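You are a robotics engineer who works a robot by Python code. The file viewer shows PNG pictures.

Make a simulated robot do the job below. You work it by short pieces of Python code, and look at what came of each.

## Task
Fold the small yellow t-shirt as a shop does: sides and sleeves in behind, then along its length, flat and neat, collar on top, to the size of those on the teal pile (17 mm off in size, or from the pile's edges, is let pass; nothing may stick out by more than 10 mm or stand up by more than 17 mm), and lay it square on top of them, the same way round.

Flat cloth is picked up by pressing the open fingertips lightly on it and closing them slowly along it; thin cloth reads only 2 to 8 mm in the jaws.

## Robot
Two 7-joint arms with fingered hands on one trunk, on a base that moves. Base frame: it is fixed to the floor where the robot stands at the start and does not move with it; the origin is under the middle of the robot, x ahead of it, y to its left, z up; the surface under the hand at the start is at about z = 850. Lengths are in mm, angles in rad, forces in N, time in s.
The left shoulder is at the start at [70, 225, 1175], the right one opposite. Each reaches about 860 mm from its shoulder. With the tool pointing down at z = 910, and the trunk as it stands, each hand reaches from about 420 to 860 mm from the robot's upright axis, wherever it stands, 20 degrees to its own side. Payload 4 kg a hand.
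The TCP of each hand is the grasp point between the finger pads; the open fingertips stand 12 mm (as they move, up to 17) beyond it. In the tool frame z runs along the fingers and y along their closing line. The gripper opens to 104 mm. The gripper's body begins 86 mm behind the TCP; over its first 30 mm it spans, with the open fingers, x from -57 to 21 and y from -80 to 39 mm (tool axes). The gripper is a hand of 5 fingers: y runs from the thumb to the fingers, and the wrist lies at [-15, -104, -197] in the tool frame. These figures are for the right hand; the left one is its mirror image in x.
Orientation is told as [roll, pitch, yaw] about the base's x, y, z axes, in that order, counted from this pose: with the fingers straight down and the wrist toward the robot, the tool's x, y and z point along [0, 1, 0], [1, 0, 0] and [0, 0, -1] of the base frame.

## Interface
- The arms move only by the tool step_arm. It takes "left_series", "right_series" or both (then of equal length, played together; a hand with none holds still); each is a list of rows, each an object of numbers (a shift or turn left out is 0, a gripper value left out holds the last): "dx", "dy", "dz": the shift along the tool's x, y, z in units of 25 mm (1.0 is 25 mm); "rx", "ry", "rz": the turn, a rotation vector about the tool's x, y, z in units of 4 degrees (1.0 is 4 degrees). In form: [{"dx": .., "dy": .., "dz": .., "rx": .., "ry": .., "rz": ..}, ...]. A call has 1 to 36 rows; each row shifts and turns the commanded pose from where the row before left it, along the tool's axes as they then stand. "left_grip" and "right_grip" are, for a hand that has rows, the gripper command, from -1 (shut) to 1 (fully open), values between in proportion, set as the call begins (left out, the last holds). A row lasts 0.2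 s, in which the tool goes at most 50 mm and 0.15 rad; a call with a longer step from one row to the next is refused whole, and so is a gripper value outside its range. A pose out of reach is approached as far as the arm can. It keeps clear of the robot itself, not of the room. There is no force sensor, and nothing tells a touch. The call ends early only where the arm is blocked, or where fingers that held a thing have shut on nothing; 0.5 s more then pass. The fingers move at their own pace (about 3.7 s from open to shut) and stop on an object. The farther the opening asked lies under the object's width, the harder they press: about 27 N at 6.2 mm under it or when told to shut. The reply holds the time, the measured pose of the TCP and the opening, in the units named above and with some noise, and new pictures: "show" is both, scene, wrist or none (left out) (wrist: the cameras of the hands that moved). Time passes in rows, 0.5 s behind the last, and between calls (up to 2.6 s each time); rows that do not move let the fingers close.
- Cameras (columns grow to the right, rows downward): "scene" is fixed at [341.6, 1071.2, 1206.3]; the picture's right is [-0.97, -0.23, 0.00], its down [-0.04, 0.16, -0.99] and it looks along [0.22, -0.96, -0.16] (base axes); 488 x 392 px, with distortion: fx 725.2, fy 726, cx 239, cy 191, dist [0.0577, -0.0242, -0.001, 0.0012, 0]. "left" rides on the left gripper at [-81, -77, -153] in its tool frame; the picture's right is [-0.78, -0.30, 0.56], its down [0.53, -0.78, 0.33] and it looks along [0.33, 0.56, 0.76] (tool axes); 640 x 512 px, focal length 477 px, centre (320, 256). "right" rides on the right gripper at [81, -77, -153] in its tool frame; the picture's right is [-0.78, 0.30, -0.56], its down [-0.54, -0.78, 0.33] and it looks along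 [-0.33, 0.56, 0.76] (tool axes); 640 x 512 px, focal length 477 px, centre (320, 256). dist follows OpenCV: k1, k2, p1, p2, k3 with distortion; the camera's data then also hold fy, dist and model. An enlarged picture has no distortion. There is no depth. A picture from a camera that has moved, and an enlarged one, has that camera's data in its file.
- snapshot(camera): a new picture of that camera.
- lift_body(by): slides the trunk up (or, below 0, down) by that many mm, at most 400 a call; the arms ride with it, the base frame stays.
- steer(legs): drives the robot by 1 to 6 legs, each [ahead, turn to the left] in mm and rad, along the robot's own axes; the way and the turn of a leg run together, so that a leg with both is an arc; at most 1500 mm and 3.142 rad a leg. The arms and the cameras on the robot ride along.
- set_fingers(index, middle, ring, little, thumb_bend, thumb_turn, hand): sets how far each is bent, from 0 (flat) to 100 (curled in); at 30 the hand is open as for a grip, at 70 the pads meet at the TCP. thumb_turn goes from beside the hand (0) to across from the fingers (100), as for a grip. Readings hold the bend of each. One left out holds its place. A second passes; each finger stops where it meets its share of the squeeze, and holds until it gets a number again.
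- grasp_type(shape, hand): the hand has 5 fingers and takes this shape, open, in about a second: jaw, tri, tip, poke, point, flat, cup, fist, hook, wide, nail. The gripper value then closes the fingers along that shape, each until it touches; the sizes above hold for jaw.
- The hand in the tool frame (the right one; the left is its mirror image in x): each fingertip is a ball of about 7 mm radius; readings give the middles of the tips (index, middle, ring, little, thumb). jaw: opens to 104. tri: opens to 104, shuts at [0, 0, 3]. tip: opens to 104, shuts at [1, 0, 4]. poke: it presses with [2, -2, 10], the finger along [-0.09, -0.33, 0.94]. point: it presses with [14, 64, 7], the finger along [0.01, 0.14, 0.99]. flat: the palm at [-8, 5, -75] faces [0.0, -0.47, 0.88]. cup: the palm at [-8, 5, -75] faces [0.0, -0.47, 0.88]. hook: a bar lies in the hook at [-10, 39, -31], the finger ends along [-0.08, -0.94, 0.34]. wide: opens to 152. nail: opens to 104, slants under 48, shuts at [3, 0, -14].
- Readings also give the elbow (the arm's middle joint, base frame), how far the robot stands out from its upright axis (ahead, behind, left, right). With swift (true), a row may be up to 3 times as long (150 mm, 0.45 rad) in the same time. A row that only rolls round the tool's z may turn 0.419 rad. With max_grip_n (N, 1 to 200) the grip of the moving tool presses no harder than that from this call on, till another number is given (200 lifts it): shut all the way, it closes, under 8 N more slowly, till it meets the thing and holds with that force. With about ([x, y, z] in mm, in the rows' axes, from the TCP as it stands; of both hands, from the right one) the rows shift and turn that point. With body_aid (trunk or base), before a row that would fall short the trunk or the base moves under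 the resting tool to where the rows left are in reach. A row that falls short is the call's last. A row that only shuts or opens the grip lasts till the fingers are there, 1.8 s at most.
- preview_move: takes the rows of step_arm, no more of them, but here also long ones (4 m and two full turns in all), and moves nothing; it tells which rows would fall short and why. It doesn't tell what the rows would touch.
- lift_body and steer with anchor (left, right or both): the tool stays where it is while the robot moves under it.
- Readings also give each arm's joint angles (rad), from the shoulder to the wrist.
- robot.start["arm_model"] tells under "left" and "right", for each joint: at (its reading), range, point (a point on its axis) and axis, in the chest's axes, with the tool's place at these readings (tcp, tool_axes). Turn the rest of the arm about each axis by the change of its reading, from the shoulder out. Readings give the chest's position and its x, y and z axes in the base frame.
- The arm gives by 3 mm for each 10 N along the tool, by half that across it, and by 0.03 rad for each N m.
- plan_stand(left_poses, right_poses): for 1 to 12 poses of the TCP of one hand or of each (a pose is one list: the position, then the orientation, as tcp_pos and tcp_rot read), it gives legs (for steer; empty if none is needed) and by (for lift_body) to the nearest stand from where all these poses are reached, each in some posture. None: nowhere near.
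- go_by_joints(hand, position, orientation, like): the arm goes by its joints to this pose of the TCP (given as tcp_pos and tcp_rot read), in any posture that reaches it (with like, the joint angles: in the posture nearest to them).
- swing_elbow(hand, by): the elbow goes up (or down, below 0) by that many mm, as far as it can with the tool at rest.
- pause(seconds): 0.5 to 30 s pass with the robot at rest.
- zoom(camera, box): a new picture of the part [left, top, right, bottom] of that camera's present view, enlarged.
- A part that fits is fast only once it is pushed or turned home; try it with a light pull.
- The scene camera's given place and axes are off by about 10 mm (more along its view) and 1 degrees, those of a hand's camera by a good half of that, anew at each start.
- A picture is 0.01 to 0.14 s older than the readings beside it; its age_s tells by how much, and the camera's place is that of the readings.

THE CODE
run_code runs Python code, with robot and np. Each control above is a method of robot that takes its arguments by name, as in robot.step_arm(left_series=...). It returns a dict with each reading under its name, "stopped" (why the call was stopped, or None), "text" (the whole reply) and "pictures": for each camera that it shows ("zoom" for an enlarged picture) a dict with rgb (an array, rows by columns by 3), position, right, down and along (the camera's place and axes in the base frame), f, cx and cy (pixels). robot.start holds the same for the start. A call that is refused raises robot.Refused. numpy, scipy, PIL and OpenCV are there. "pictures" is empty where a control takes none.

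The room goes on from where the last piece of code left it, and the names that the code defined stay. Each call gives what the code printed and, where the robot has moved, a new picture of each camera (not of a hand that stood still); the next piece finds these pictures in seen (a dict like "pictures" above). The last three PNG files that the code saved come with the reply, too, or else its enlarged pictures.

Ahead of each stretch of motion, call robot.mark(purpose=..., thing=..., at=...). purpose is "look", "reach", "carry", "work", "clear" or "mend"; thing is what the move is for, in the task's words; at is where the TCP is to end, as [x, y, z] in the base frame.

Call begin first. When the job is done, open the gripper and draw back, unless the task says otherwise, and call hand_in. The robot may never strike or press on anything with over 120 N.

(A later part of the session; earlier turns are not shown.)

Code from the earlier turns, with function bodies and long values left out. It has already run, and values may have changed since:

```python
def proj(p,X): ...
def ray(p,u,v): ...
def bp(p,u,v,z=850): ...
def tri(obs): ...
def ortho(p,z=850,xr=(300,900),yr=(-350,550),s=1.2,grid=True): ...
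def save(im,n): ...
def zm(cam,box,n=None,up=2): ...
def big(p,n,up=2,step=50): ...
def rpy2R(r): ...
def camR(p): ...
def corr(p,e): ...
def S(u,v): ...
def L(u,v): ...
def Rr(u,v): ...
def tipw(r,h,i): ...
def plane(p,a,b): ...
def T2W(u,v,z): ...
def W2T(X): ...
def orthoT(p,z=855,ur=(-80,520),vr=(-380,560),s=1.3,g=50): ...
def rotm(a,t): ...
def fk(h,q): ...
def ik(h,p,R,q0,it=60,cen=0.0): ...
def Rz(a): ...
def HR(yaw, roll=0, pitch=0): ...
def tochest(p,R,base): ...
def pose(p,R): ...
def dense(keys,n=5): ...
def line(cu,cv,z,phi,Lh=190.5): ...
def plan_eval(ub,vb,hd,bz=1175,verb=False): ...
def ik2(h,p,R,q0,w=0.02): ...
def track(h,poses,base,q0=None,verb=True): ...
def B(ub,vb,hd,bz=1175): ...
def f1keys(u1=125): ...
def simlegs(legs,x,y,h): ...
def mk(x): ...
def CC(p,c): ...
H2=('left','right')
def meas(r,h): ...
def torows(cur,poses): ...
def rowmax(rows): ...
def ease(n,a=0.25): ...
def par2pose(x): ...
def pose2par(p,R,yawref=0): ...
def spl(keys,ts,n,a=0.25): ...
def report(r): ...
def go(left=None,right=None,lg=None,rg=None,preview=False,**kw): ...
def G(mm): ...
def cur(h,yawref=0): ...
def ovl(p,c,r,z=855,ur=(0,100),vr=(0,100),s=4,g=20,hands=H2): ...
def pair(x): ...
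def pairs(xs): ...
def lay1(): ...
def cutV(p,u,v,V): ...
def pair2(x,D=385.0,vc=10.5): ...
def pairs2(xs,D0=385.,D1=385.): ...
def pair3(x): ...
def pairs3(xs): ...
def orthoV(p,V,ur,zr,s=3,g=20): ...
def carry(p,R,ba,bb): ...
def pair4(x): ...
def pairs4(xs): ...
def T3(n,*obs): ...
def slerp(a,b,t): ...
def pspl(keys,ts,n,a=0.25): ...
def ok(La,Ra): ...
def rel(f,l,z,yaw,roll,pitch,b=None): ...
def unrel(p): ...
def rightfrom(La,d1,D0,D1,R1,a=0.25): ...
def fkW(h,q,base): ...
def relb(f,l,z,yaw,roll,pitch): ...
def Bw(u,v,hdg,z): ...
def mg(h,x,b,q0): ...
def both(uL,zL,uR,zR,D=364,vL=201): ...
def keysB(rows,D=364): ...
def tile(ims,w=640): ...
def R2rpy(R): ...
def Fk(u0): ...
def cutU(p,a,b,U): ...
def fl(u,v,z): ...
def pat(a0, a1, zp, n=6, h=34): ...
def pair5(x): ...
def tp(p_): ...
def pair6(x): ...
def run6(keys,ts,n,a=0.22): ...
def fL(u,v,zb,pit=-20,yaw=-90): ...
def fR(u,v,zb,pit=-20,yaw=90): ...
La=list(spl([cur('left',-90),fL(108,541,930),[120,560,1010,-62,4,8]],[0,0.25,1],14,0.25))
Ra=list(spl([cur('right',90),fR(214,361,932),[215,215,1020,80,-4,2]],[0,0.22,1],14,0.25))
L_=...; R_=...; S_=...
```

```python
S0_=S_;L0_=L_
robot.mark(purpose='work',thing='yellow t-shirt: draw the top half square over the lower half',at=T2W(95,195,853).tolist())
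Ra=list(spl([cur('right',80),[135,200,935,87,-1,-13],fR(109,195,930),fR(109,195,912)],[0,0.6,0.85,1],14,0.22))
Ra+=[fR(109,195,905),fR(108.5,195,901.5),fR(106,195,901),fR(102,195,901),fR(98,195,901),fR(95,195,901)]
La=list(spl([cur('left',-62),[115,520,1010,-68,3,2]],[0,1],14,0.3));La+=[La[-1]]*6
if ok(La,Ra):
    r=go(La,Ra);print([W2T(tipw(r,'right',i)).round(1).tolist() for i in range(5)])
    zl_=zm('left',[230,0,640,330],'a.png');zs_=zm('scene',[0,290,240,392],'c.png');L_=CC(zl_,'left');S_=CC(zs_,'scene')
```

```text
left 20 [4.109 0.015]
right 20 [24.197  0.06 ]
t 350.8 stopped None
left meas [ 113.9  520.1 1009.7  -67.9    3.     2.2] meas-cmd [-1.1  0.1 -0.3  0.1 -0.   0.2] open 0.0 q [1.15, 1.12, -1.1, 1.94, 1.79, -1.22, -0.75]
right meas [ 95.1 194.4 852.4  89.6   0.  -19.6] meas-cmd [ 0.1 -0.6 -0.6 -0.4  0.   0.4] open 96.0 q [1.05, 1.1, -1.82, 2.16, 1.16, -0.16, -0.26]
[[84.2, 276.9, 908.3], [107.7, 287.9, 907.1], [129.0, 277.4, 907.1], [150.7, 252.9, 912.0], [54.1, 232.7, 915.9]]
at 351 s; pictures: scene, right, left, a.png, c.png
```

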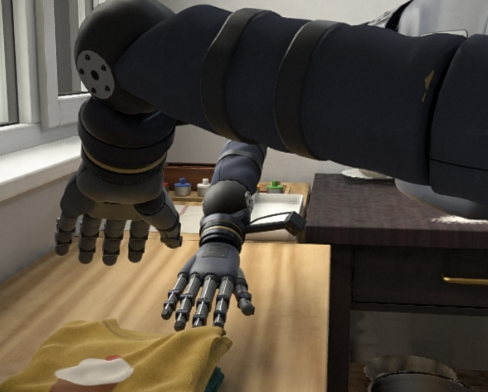

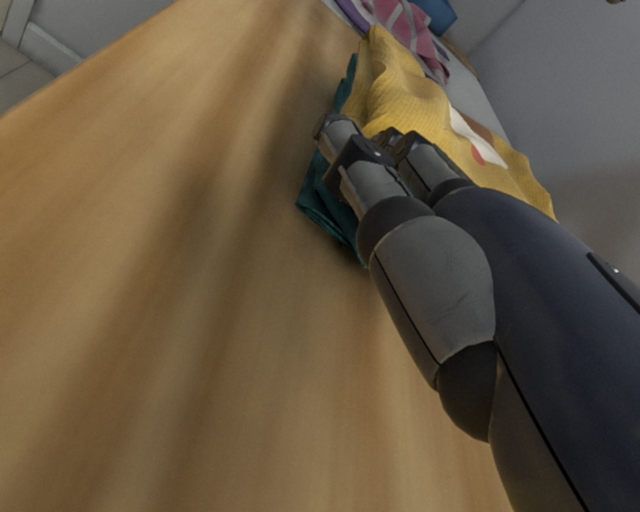

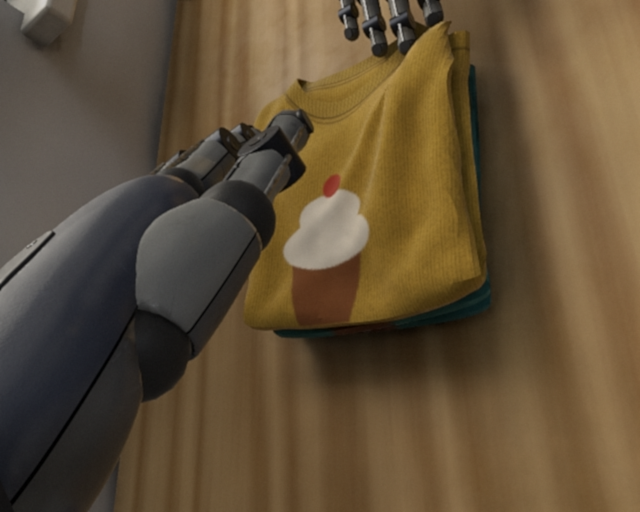

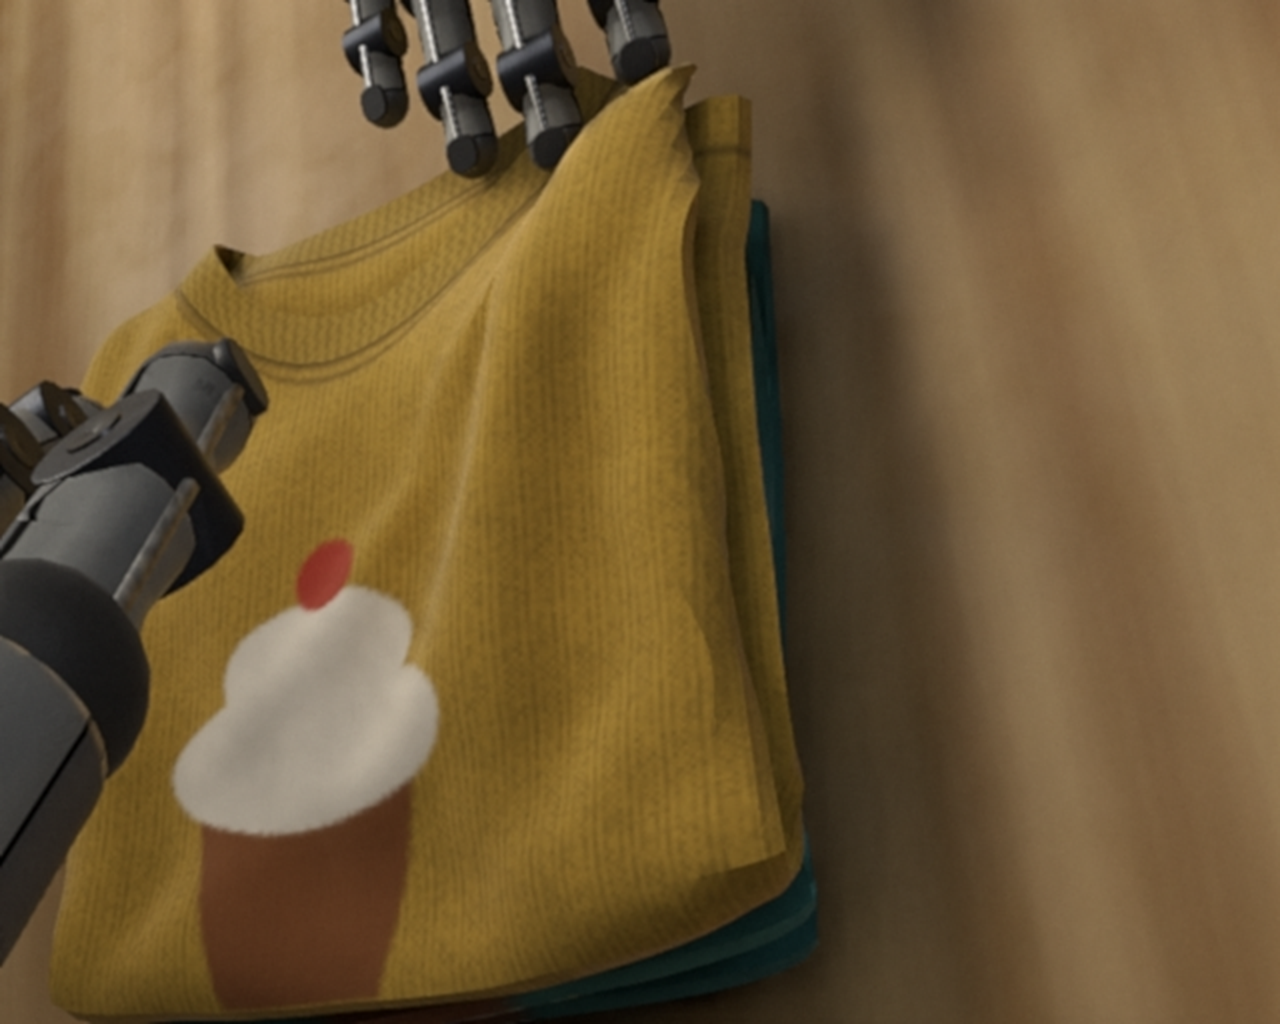

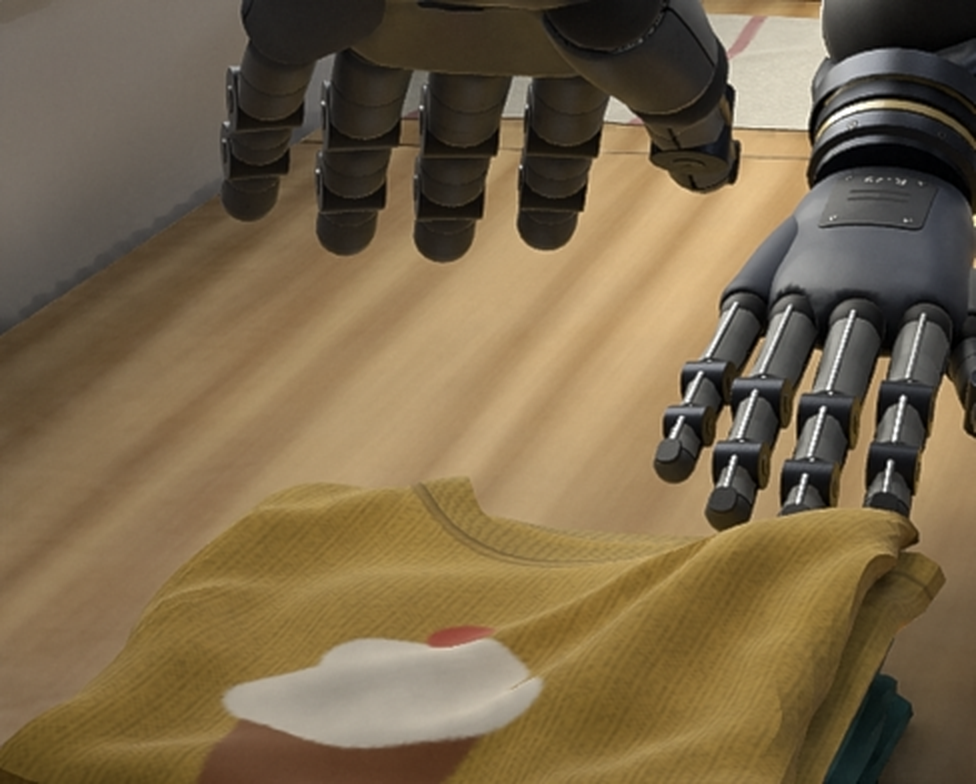

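```python
Ra=[fR(93,196,900),fR(91,197,899),fR(89,198,898),fR(89,198,896),fR(89,198,895),fR(89,198,895)]
r=go(None,Ra);print([W2T(tipw(r,'right',i)).round(1).tolist() for i in range(5)])
Lq=L_;zl_=zm('left',[230,0,640,330],'a.png');zs_=zm('scene',[0,290,240,392],'c.png');L_=CC(zl_,'left');S_=CC(zs_,'scene')
for z in (891,897): print(z,'lower',[W2T(bp(Lq,a/2,b/2,z)).round()[:2].tolist() for a,b in[(750,97),(749,280),(770,530),(803,790)]])
for z in (903,909): print(z,'upper',[W2T(bp(Lq,a/2,b/2,z)).round()[:2].tolist() for a,b in[(695,66),(699,190),(695,290),(726,520),(784,850)]])
print('teal',[W2T(bp(Lq,a/2,b/2,878)).round()[:2].tolist() for a,b in[(765,202),(775,400)]])
```

```text
t 353.1 stopped None
left meas [ 113.8  520.2 1009.7  -67.9    3.     2.2] meas-cmd [-1.2  0.2 -0.3  0.1 -0.   0.2] open 0.0 q [1.15, 1.12, -1.1, 1.94, 1.79, -1.22, -0.75]
right meas [ 88.3 198.1 846.2  89.7   0.2 -19.8] meas-cmd [-0.7  0.1 -0.8 -0.3  0.2  0.2] open 96.0 q [0.99, 1.09, -1.78, 2.16, 1.1, -0.17, -0.22]
[[77.4, 280.4, 902.5], [97.9, 294.2, 912.2], [122.2, 281.1, 901.1], [144.0, 256.6, 905.8], [47.4, 236.0, 910.0]]
891 lower [[64.0, 287.0], [71.0, 335.0], [75.0, 397.0], [76.0, 455.0]]
897 lower [[63.0, 293.0], [69.0, 340.0], [73.0, 401.0], [74.0, 457.0]]
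903 upper [[72.0, 283.0], [75.0, 317.0], [79.0, 342.0], [80.0, 399.0], [78.0, 470.0]]
909 upper [[71.0, 289.0], [74.0, 322.0], [78.0, 347.0], [78.0, 403.0], [76.0, 472.0]]
teal [[68.0, 306.0], [73.0, 359.0]]
at 353 s; pictures: scene, right, a.png, c.png
```

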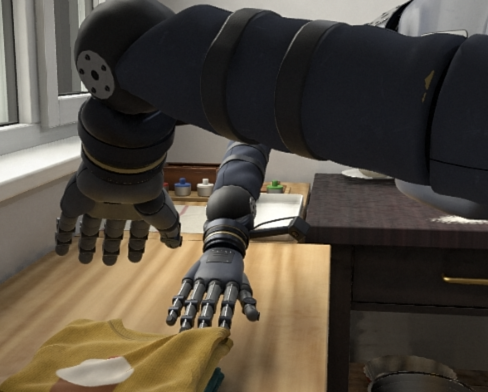

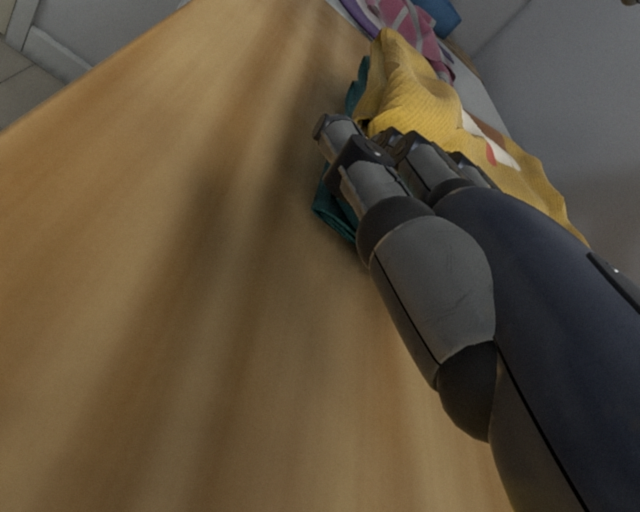

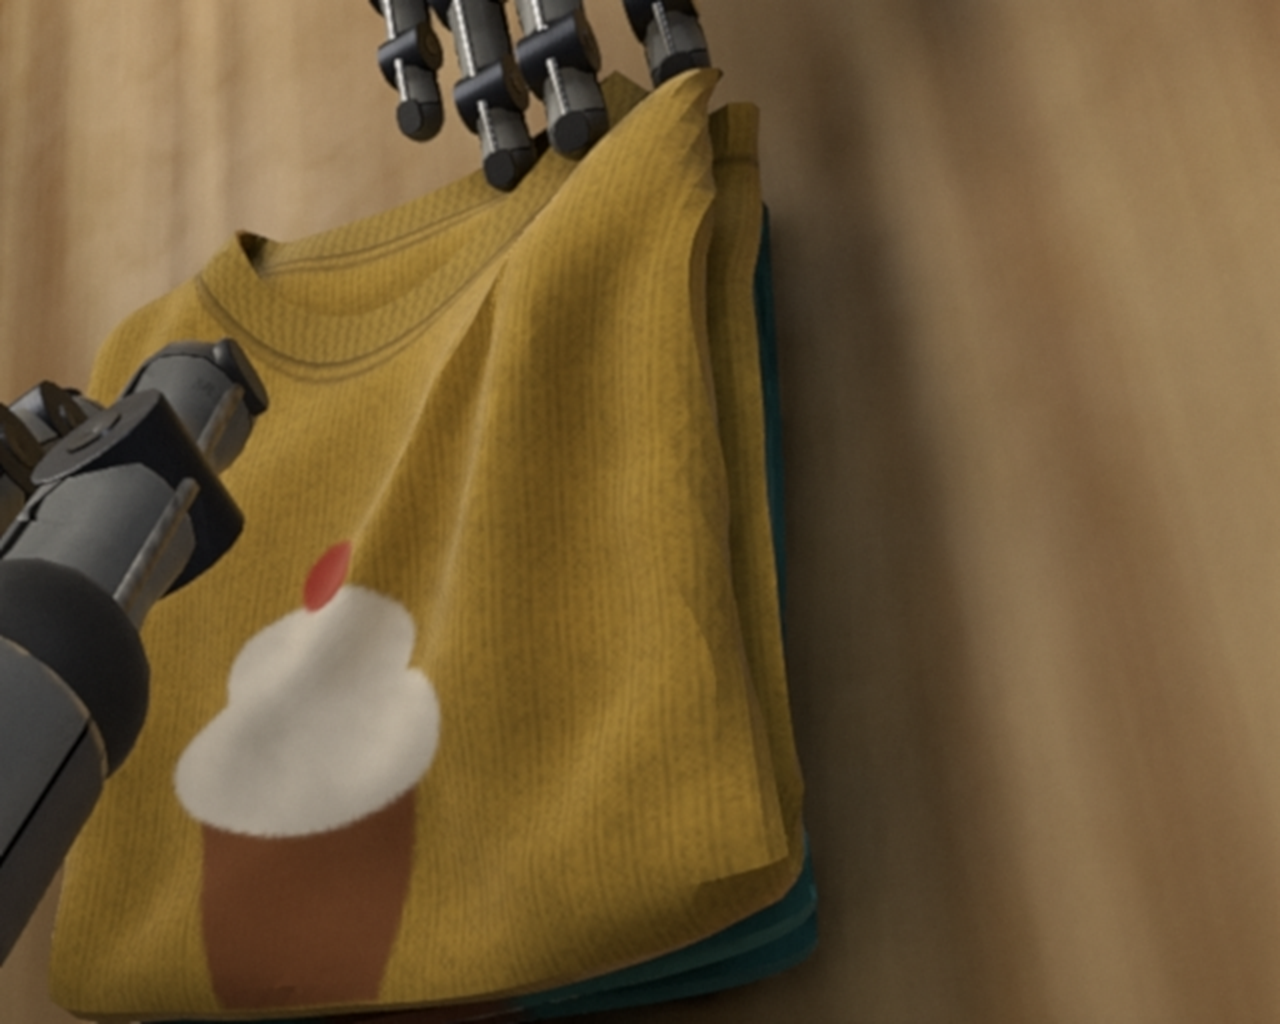

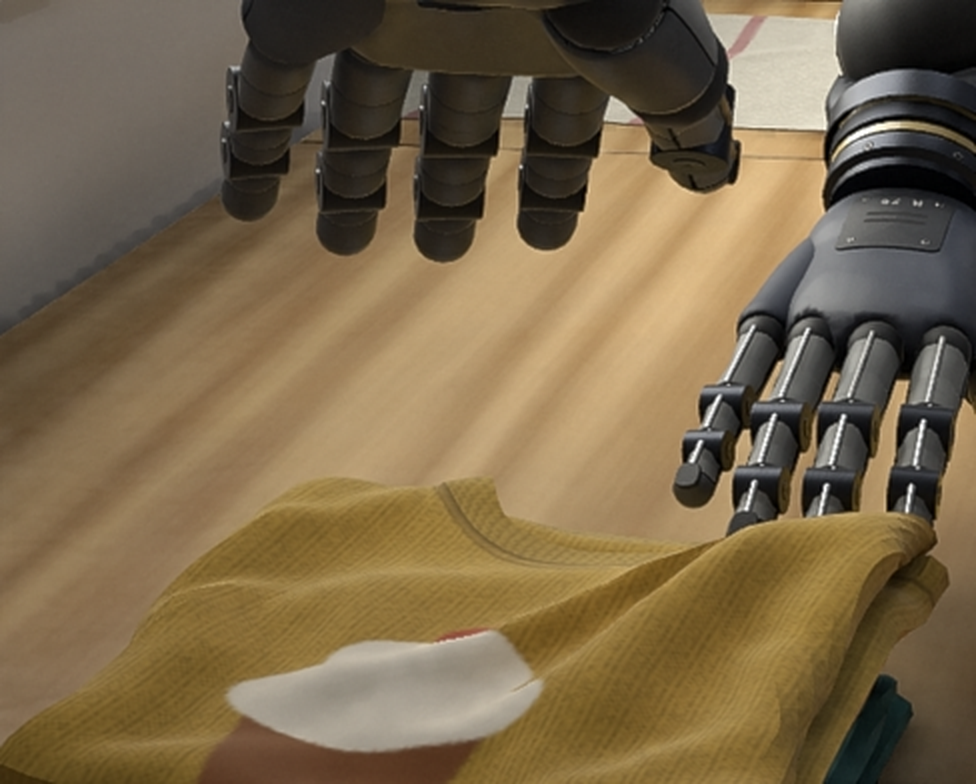

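```python
Ra=[fR(91,198,895),fR(93.5,198,895),fR(94,198,900),fR(94,199,915)]
Ra+=list(spl([Ra[-1],fR(100,205,936),fR(160,275,946),fR(210,338,933),fR(212,343,913)],[0,0.16,0.5,0.84,1],15,0.2))
La=[cur('left',-68)]*4+list(spl([cur('left',-68),[110,520,935,-84,1,-14],fL(108,521,930),fL(108,521,912)],[0,0.62,0.85,1],15,0.22))
robot.mark(purpose='work',thing='yellow t-shirt: stroke the top half toward the fold to bring the length to size',at=T2W(108,533,852).tolist())
if ok(La,Ra):
    r=go(La,Ra)
    Pb={'left':robot.snapshot(camera='left')['pictures']['left'],'right':robot.snapshot(camera='right')['pictures']['right']}
    dv_=[0,0,0,3,6.5,10,12];zl=[906,901.5,900,900,900,900,900]
    La=[fL(108,521+d,z) for d,z in zip(dv_,zl)];Ra=[fR(212-d/4,343+d,z+2) for d,z in zip(dv_,zl)]
    r=go(La,Ra)
    for h in H2: print([W2T(tipw(r,h,i)).round(1).tolist() for i in range(5)],r[h+'_bend'])
    pr=robot.snapshot(camera='right')['pictures']['right']
    a=[orthoT(CC(x,'right'),z=896,ur=(100,220),vr=(250,370),s=4,g=10) for x in(Pb['right'],pr)];save(np.hstack(a),'a.png')
    zl_=zm('left',[200,10,400,290],'b.png')
```

```text
left 19 [21.856  0.071]
right 19 [26.952  0.   ]
t 357.6 stopped None
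left meas [106.5 520.9 864.3 -90.    0.  -19.8] meas-cmd [-1.5 -0.1  0.3 -0.   0.   0.2] open 0.0 q [0.82, 0.93, -1.09, 1.41, 2.19, -1.34, -1.68]
right meas [211.5 343.1 863.5  89.8   0.2 -19.8] meas-cmd [-0.5  0.1 -1.5 -0.2  0.2  0.2] open 96.0 q [1.16, 0.62, -1.69, 1.65, 1.68, -0.31, -0.55]
t 359.5 stopped None
left meas [106.1 533.1 853.  -90.    0.  -19.9] meas-cmd [-1.9  0.1  1.  -0.   0.   0.1] open 96.0 q [0.8, 0.92, -1.09, 1.35, 2.19, -1.36, -1.73]
right meas [208.3 354.4 853.2  89.6   0.1 -20.1] meas-cmd [-0.7 -0.6 -0.8 -0.4  0.1 -0.1] open 96.0 q [1.16, 0.58, -1.71, 1.62, 1.66, -0.28, -0.54]
[[95.2, 451.5, 909.2], [117.0, 440.1, 908.0], [139.2, 450.3, 909.0], [160.8, 475.9, 911.9], [66.0, 496.2, 915.9]] [0.0, 0.0, 0.0, 1.0, 70.0, 0.0]
[[197.4, 436.4, 909.8], [220.1, 447.0, 908.7], [241.7, 437.6, 909.1], [264.0, 412.4, 913.2], [167.4, 392.0, 917.1]] [1.0, 0.0, 0.0, 0.0, 32.0, 0.0]
at 360 s; pictures: scene, right, left, a.png, b.png
```

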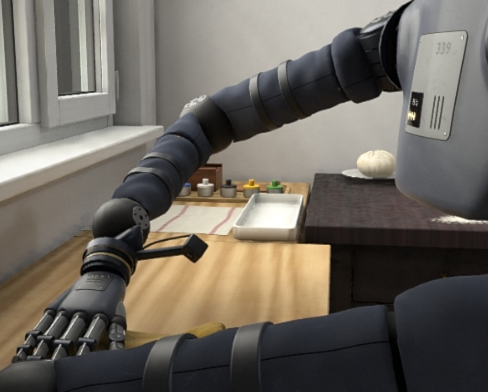

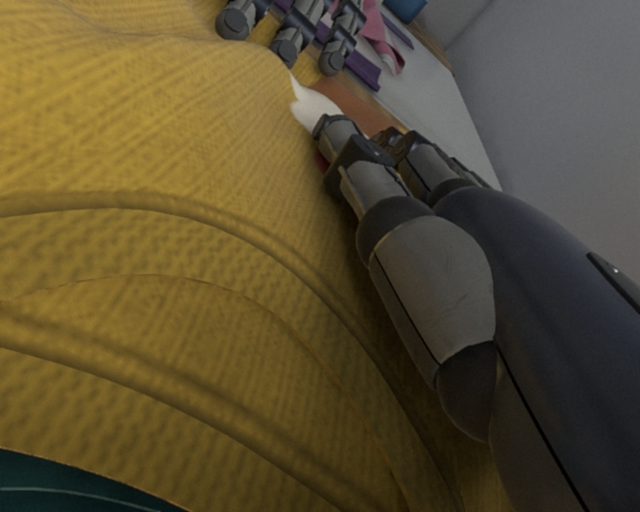

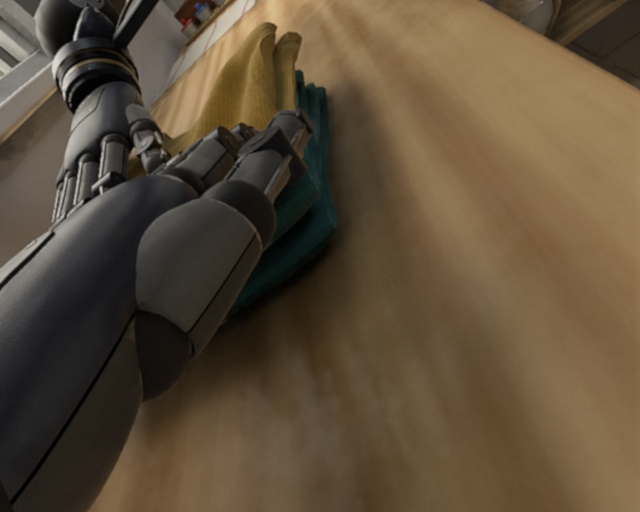

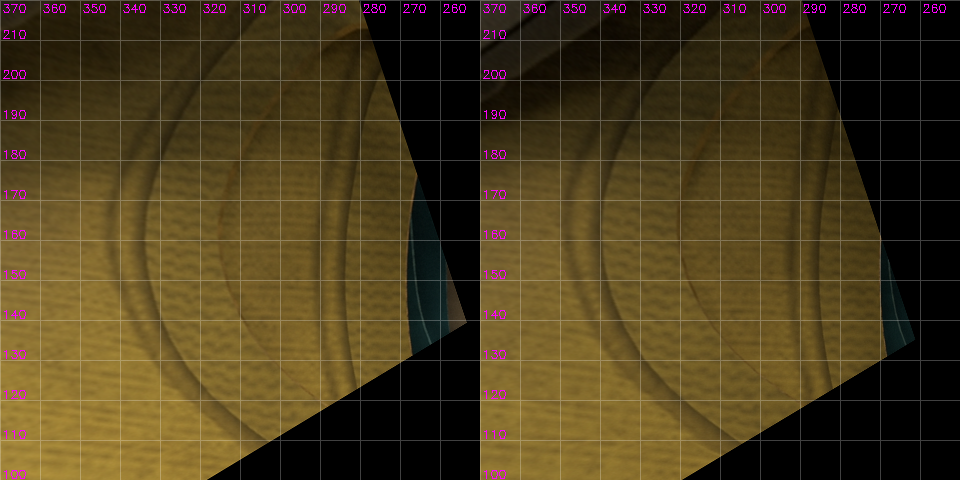

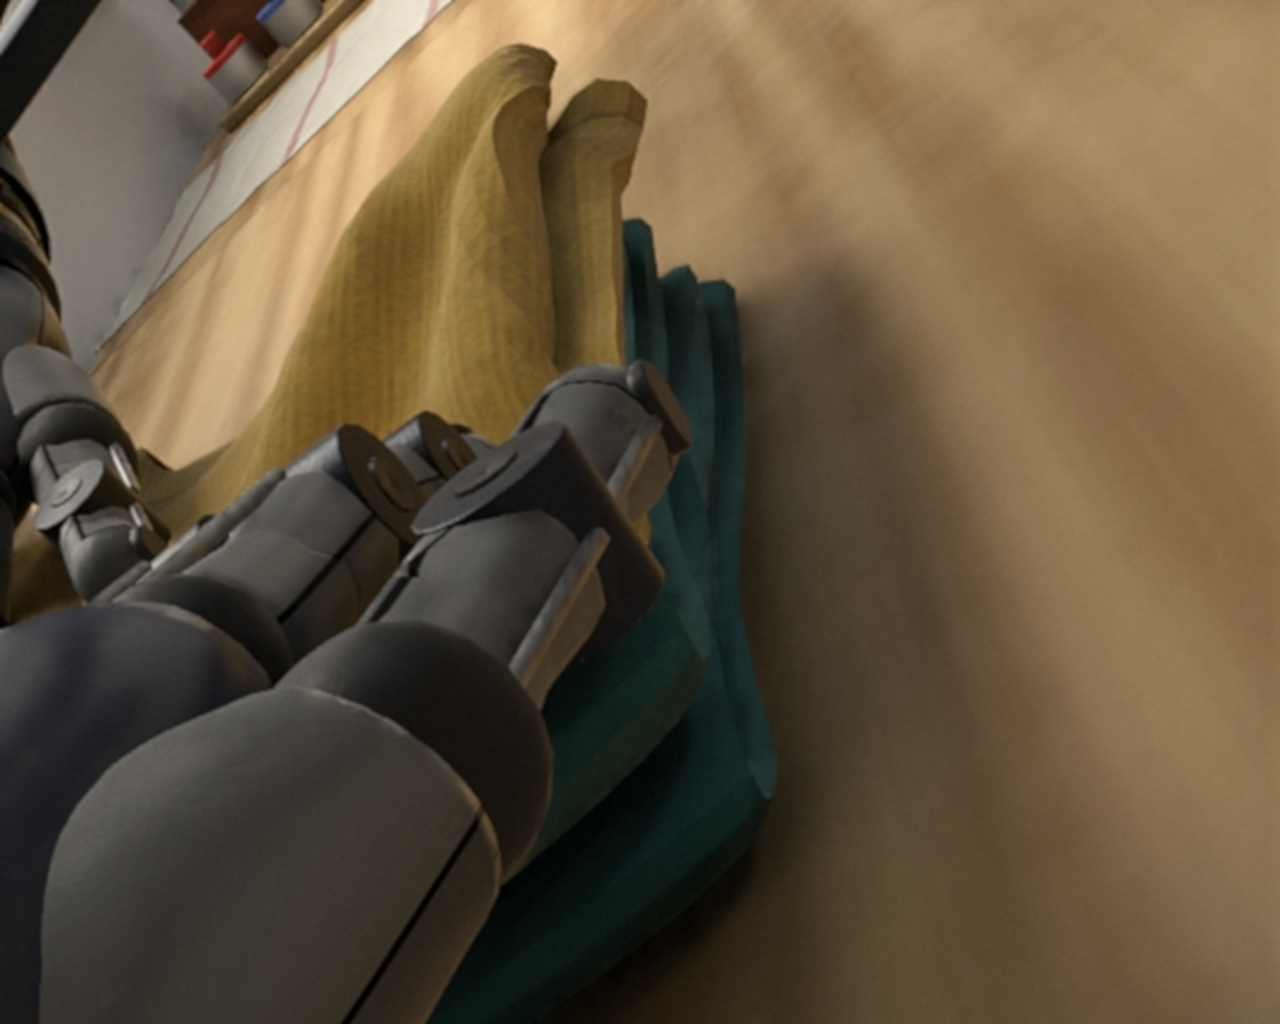

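```python
pr=robot.snapshot(camera='right')['pictures']['right']
pl=robot.snapshot(camera='left')['pictures']['left']
ps=zm('scene',[0,290,240,392],'s.png')
save(np.hstack([pl['rgb'],pr['rgb']]),'lr.png')
save(orthoT(CC(pr,'right'),905,(40,300),(220,520),3.0,20),'o.png')
```

```text
at 361 s; pictures: s.png, lr.png, o.png
```

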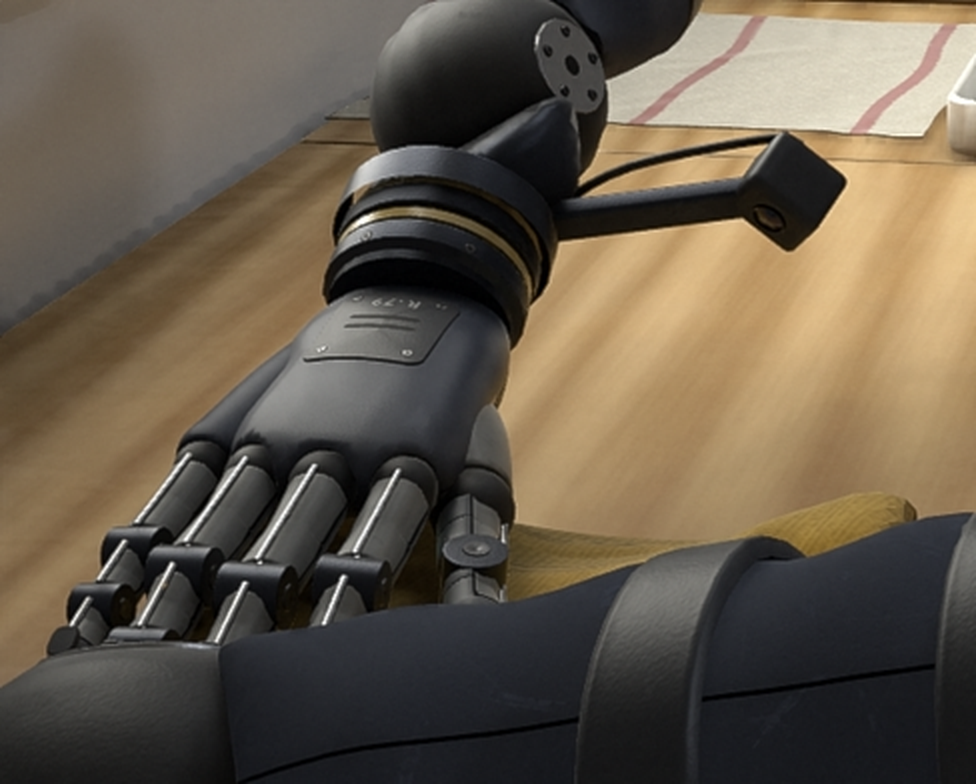

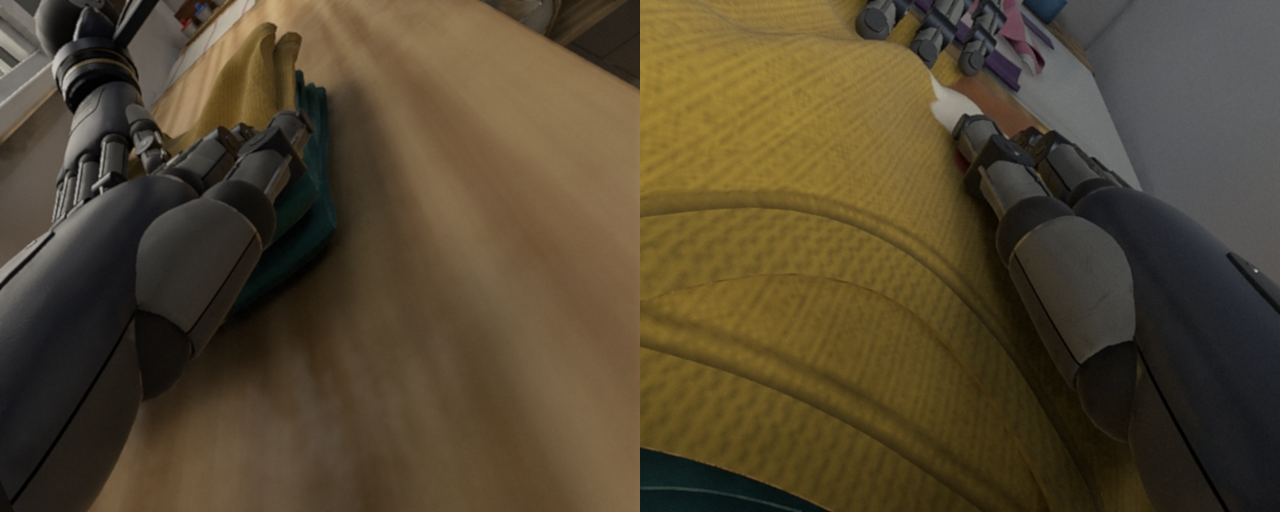

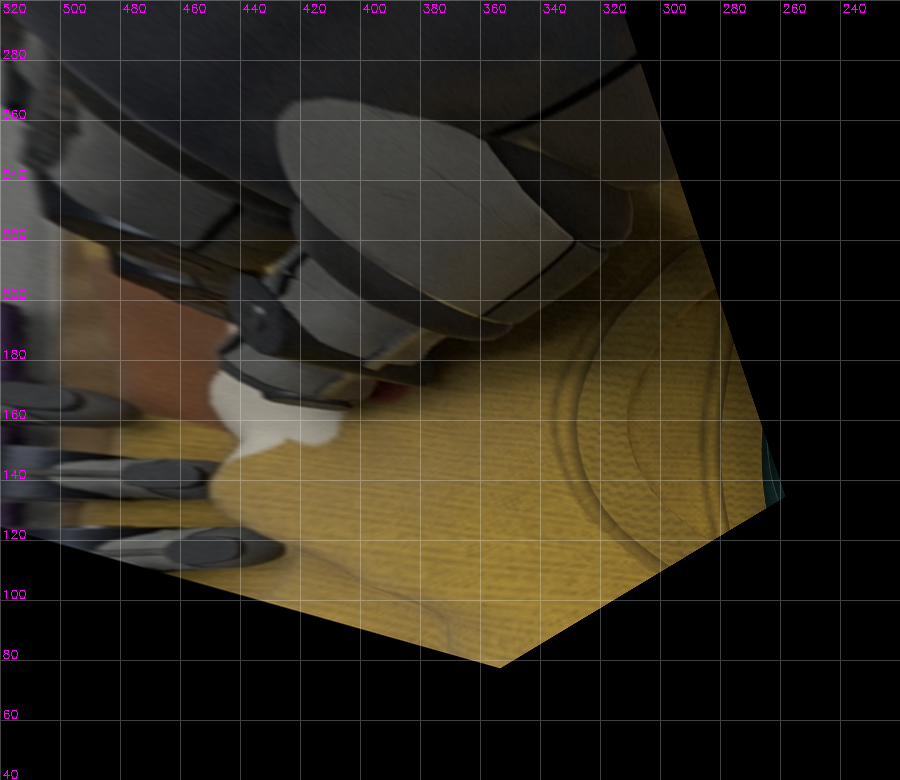

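```python
robot.mark(purpose='work',thing='small yellow t-shirt (draw the top half toward the fold)',at=T2W(108,540,852).tolist())
La=[fL(108,533+d,900) for d in (2.3,4.7,7)]
Ra=[fR(209,355+d,902) for d in (2.3,4.7,7)]
if ok(La,Ra): r=go(La,Ra)
pr2=robot.snapshot(camera='right')['pictures']['right']
pl2=robot.snapshot(camera='left')['pictures']['left']
save(np.hstack([orthoT(CC(pr,'right'),902,(60,240),(240,480),3.0,20),orthoT(CC(pr2,'right'),902,(60,240),(240,480),3.0,20)]),'o.png')
```

```text
left 3 [2.4 0. ]
right 3 [2.4 0. ]
t 361.8 stopped None
left meas [106.4 539.8 852.9 -90.    0.  -19.9] meas-cmd [-1.6 -0.2  0.9 -0.   0.   0.1] open 0.0 q [0.8, 0.92, -1.08, 1.33, 2.19, -1.38, -1.74]
right meas [208.7 361.  853.5  89.6   0.1 -20.1] meas-cmd [-0.3 -1.  -0.5 -0.4  0.1 -0.1] open 96.0 q [1.16, 0.56, -1.71, 1.61, 1.66, -0.28, -0.53]
at 362 s; pictures: scene, right, left, o.png
```

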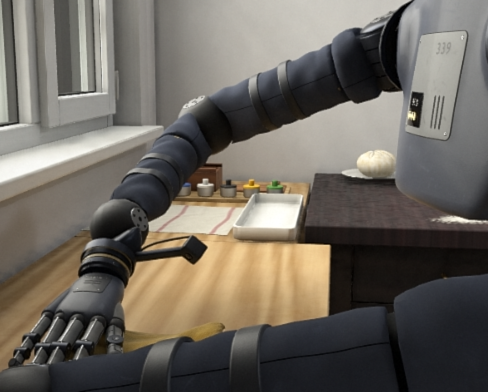

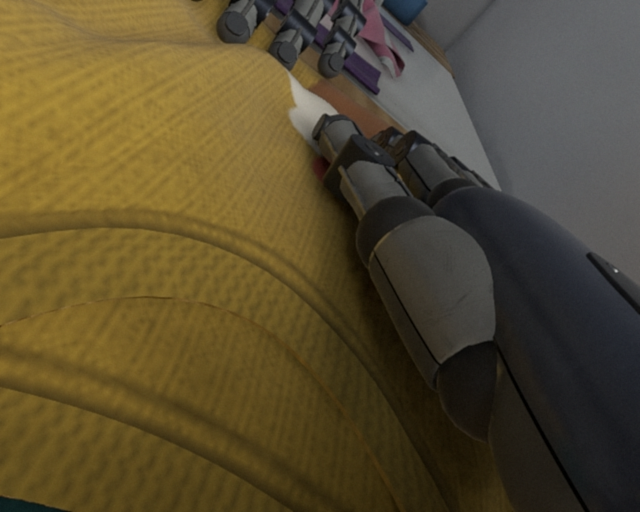

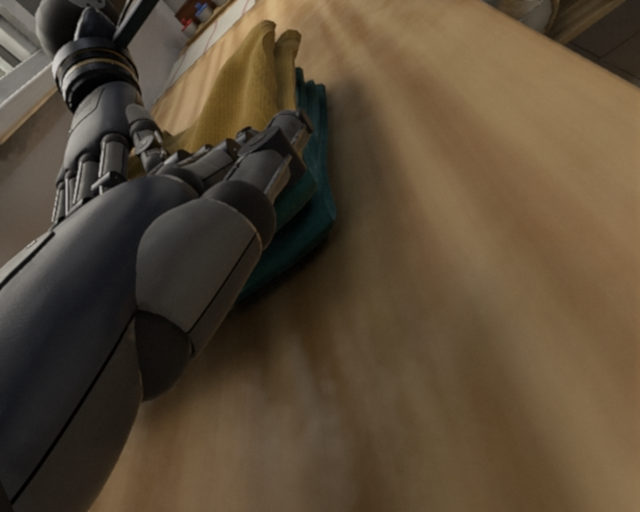

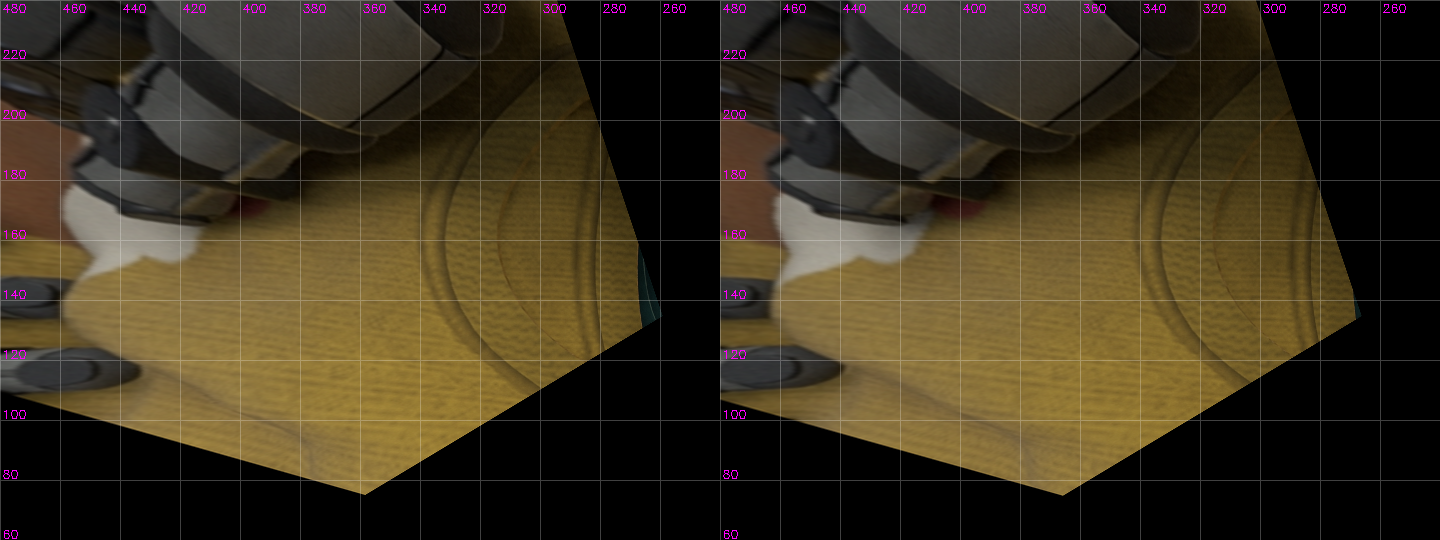

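```python
robot.mark(purpose='clear',thing='small yellow t-shirt',at=T2W(115,520,1010).tolist())
l0=cur('left',-90);r0=cur('right',90)
print(l0,r0)
La=spl([l0,fL(108,540,935),[115,520,1010,-68,3,2]],[0,0.3,1],16)
Ra=spl([r0,fR(209,362,937),[215,215,1020,80,-4,2]],[0,0.3,1],16)
print(np.round(La),np.round(Ra))
if ok(list(La),list(Ra)): r=go(list(La),list(Ra))
zl=zm('left',[230,0,640,330],'zl.png');zr=zm('right',[0,0,400,380],'zr.png');zs=zm('scene',[0,290,240,392],'zs.png')
```

```text
[108. 540. 852. -90.   0. -20.] [209. 362. 854.  90.   0. -20.]
[[ 108.  540.  853.  -90.    0.  -20.]
 [ 108.  540.  856.  -90.    0.  -20.]
 [ 108.  540.  862.  -90.    0.  -20.]
 [ 108.  540.  870.  -90.    0.  -20.]
 [ 108.  540.  880.  -90.    0.  -20.]
 [ 108.  540.  892.  -90.    0.  -20.]
 [ 108.  539.  904.  -89.    0.  -19.]
 [ 109.  538.  916.  -88.    0.  -18.]
 [ 109.  536.  930.  -86.    1.  -16.]
 [ 110.  534.  944.  -83.    1.  -13.]
 [ 111.  531.  960.  -80.    1.  -10.]
 [ 112.  528.  976.  -76.    2.   -6.]
 [ 113.  524.  990.  -73.    2.   -3.]
 [ 114.  522. 1001.  -70.    3.   -0.]
 [ 115.  521. 1008.  -69.    3.    1.]
 [ 115.  520. 1010.  -68.    3.    2.]] [[ 209.  362.  855.   90.    0.  -20.]
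 [ 209.  362.  858.   90.    0.  -20.]
 [ 209.  362.  864.   90.    0.  -20.]
 [ 209.  362.  872.   90.    0.  -20.]
 [ 209.  362.  882.   90.    0.  -20.]
 [ 209.  362.  894.   90.   -0.  -20.]
 [ 209.  357.  906.   90.   -0.  -19.]
 [ 210.  347.  920.   89.   -0.  -18.]
 [ 210.  334.  934.   88.   -1.  -16.]
 [ 211.  316.  949.   87.   -1.  -13.]
 [ 212.  295.  965.   85.   -2.  -10.]
 [ 213.  271.  983.   84.   -2.   -6.]
 [ 214.  247.  998.   82.   -3.   -3.]
 [ 214.  230. 1010.   81.   -4.   -0.]
 [ 215.  219. 1018.   80.   -4.    1.]
 [ 215.  215. 1020.   80.   -4.    2.]]
left 16 [16.354  0.091]
right 16 [29.69   0.071]
t 365.8 stopped None
left meas [ 114.2  520.3 1010.3  -68.     2.7    2.1] meas-cmd [-0.8  0.3  0.3 -0.  -0.3  0.1] open 0.0 q [1.14, 1.11, -1.09, 1.94, 1.79, -1.23, -0.75]
right meas [ 215.2  215.4 1018.9   79.9   -3.9    2.2] meas-cmd [ 0.2  0.4 -1.1 -0.1  0.1  0.2] open 96.0 q [1.7, 0.89, -1.75, 2.07, 1.48, -0.86, 0.08]
at 366 s; pictures: scene, right, left, zl.png, zr.png, zs.png
```

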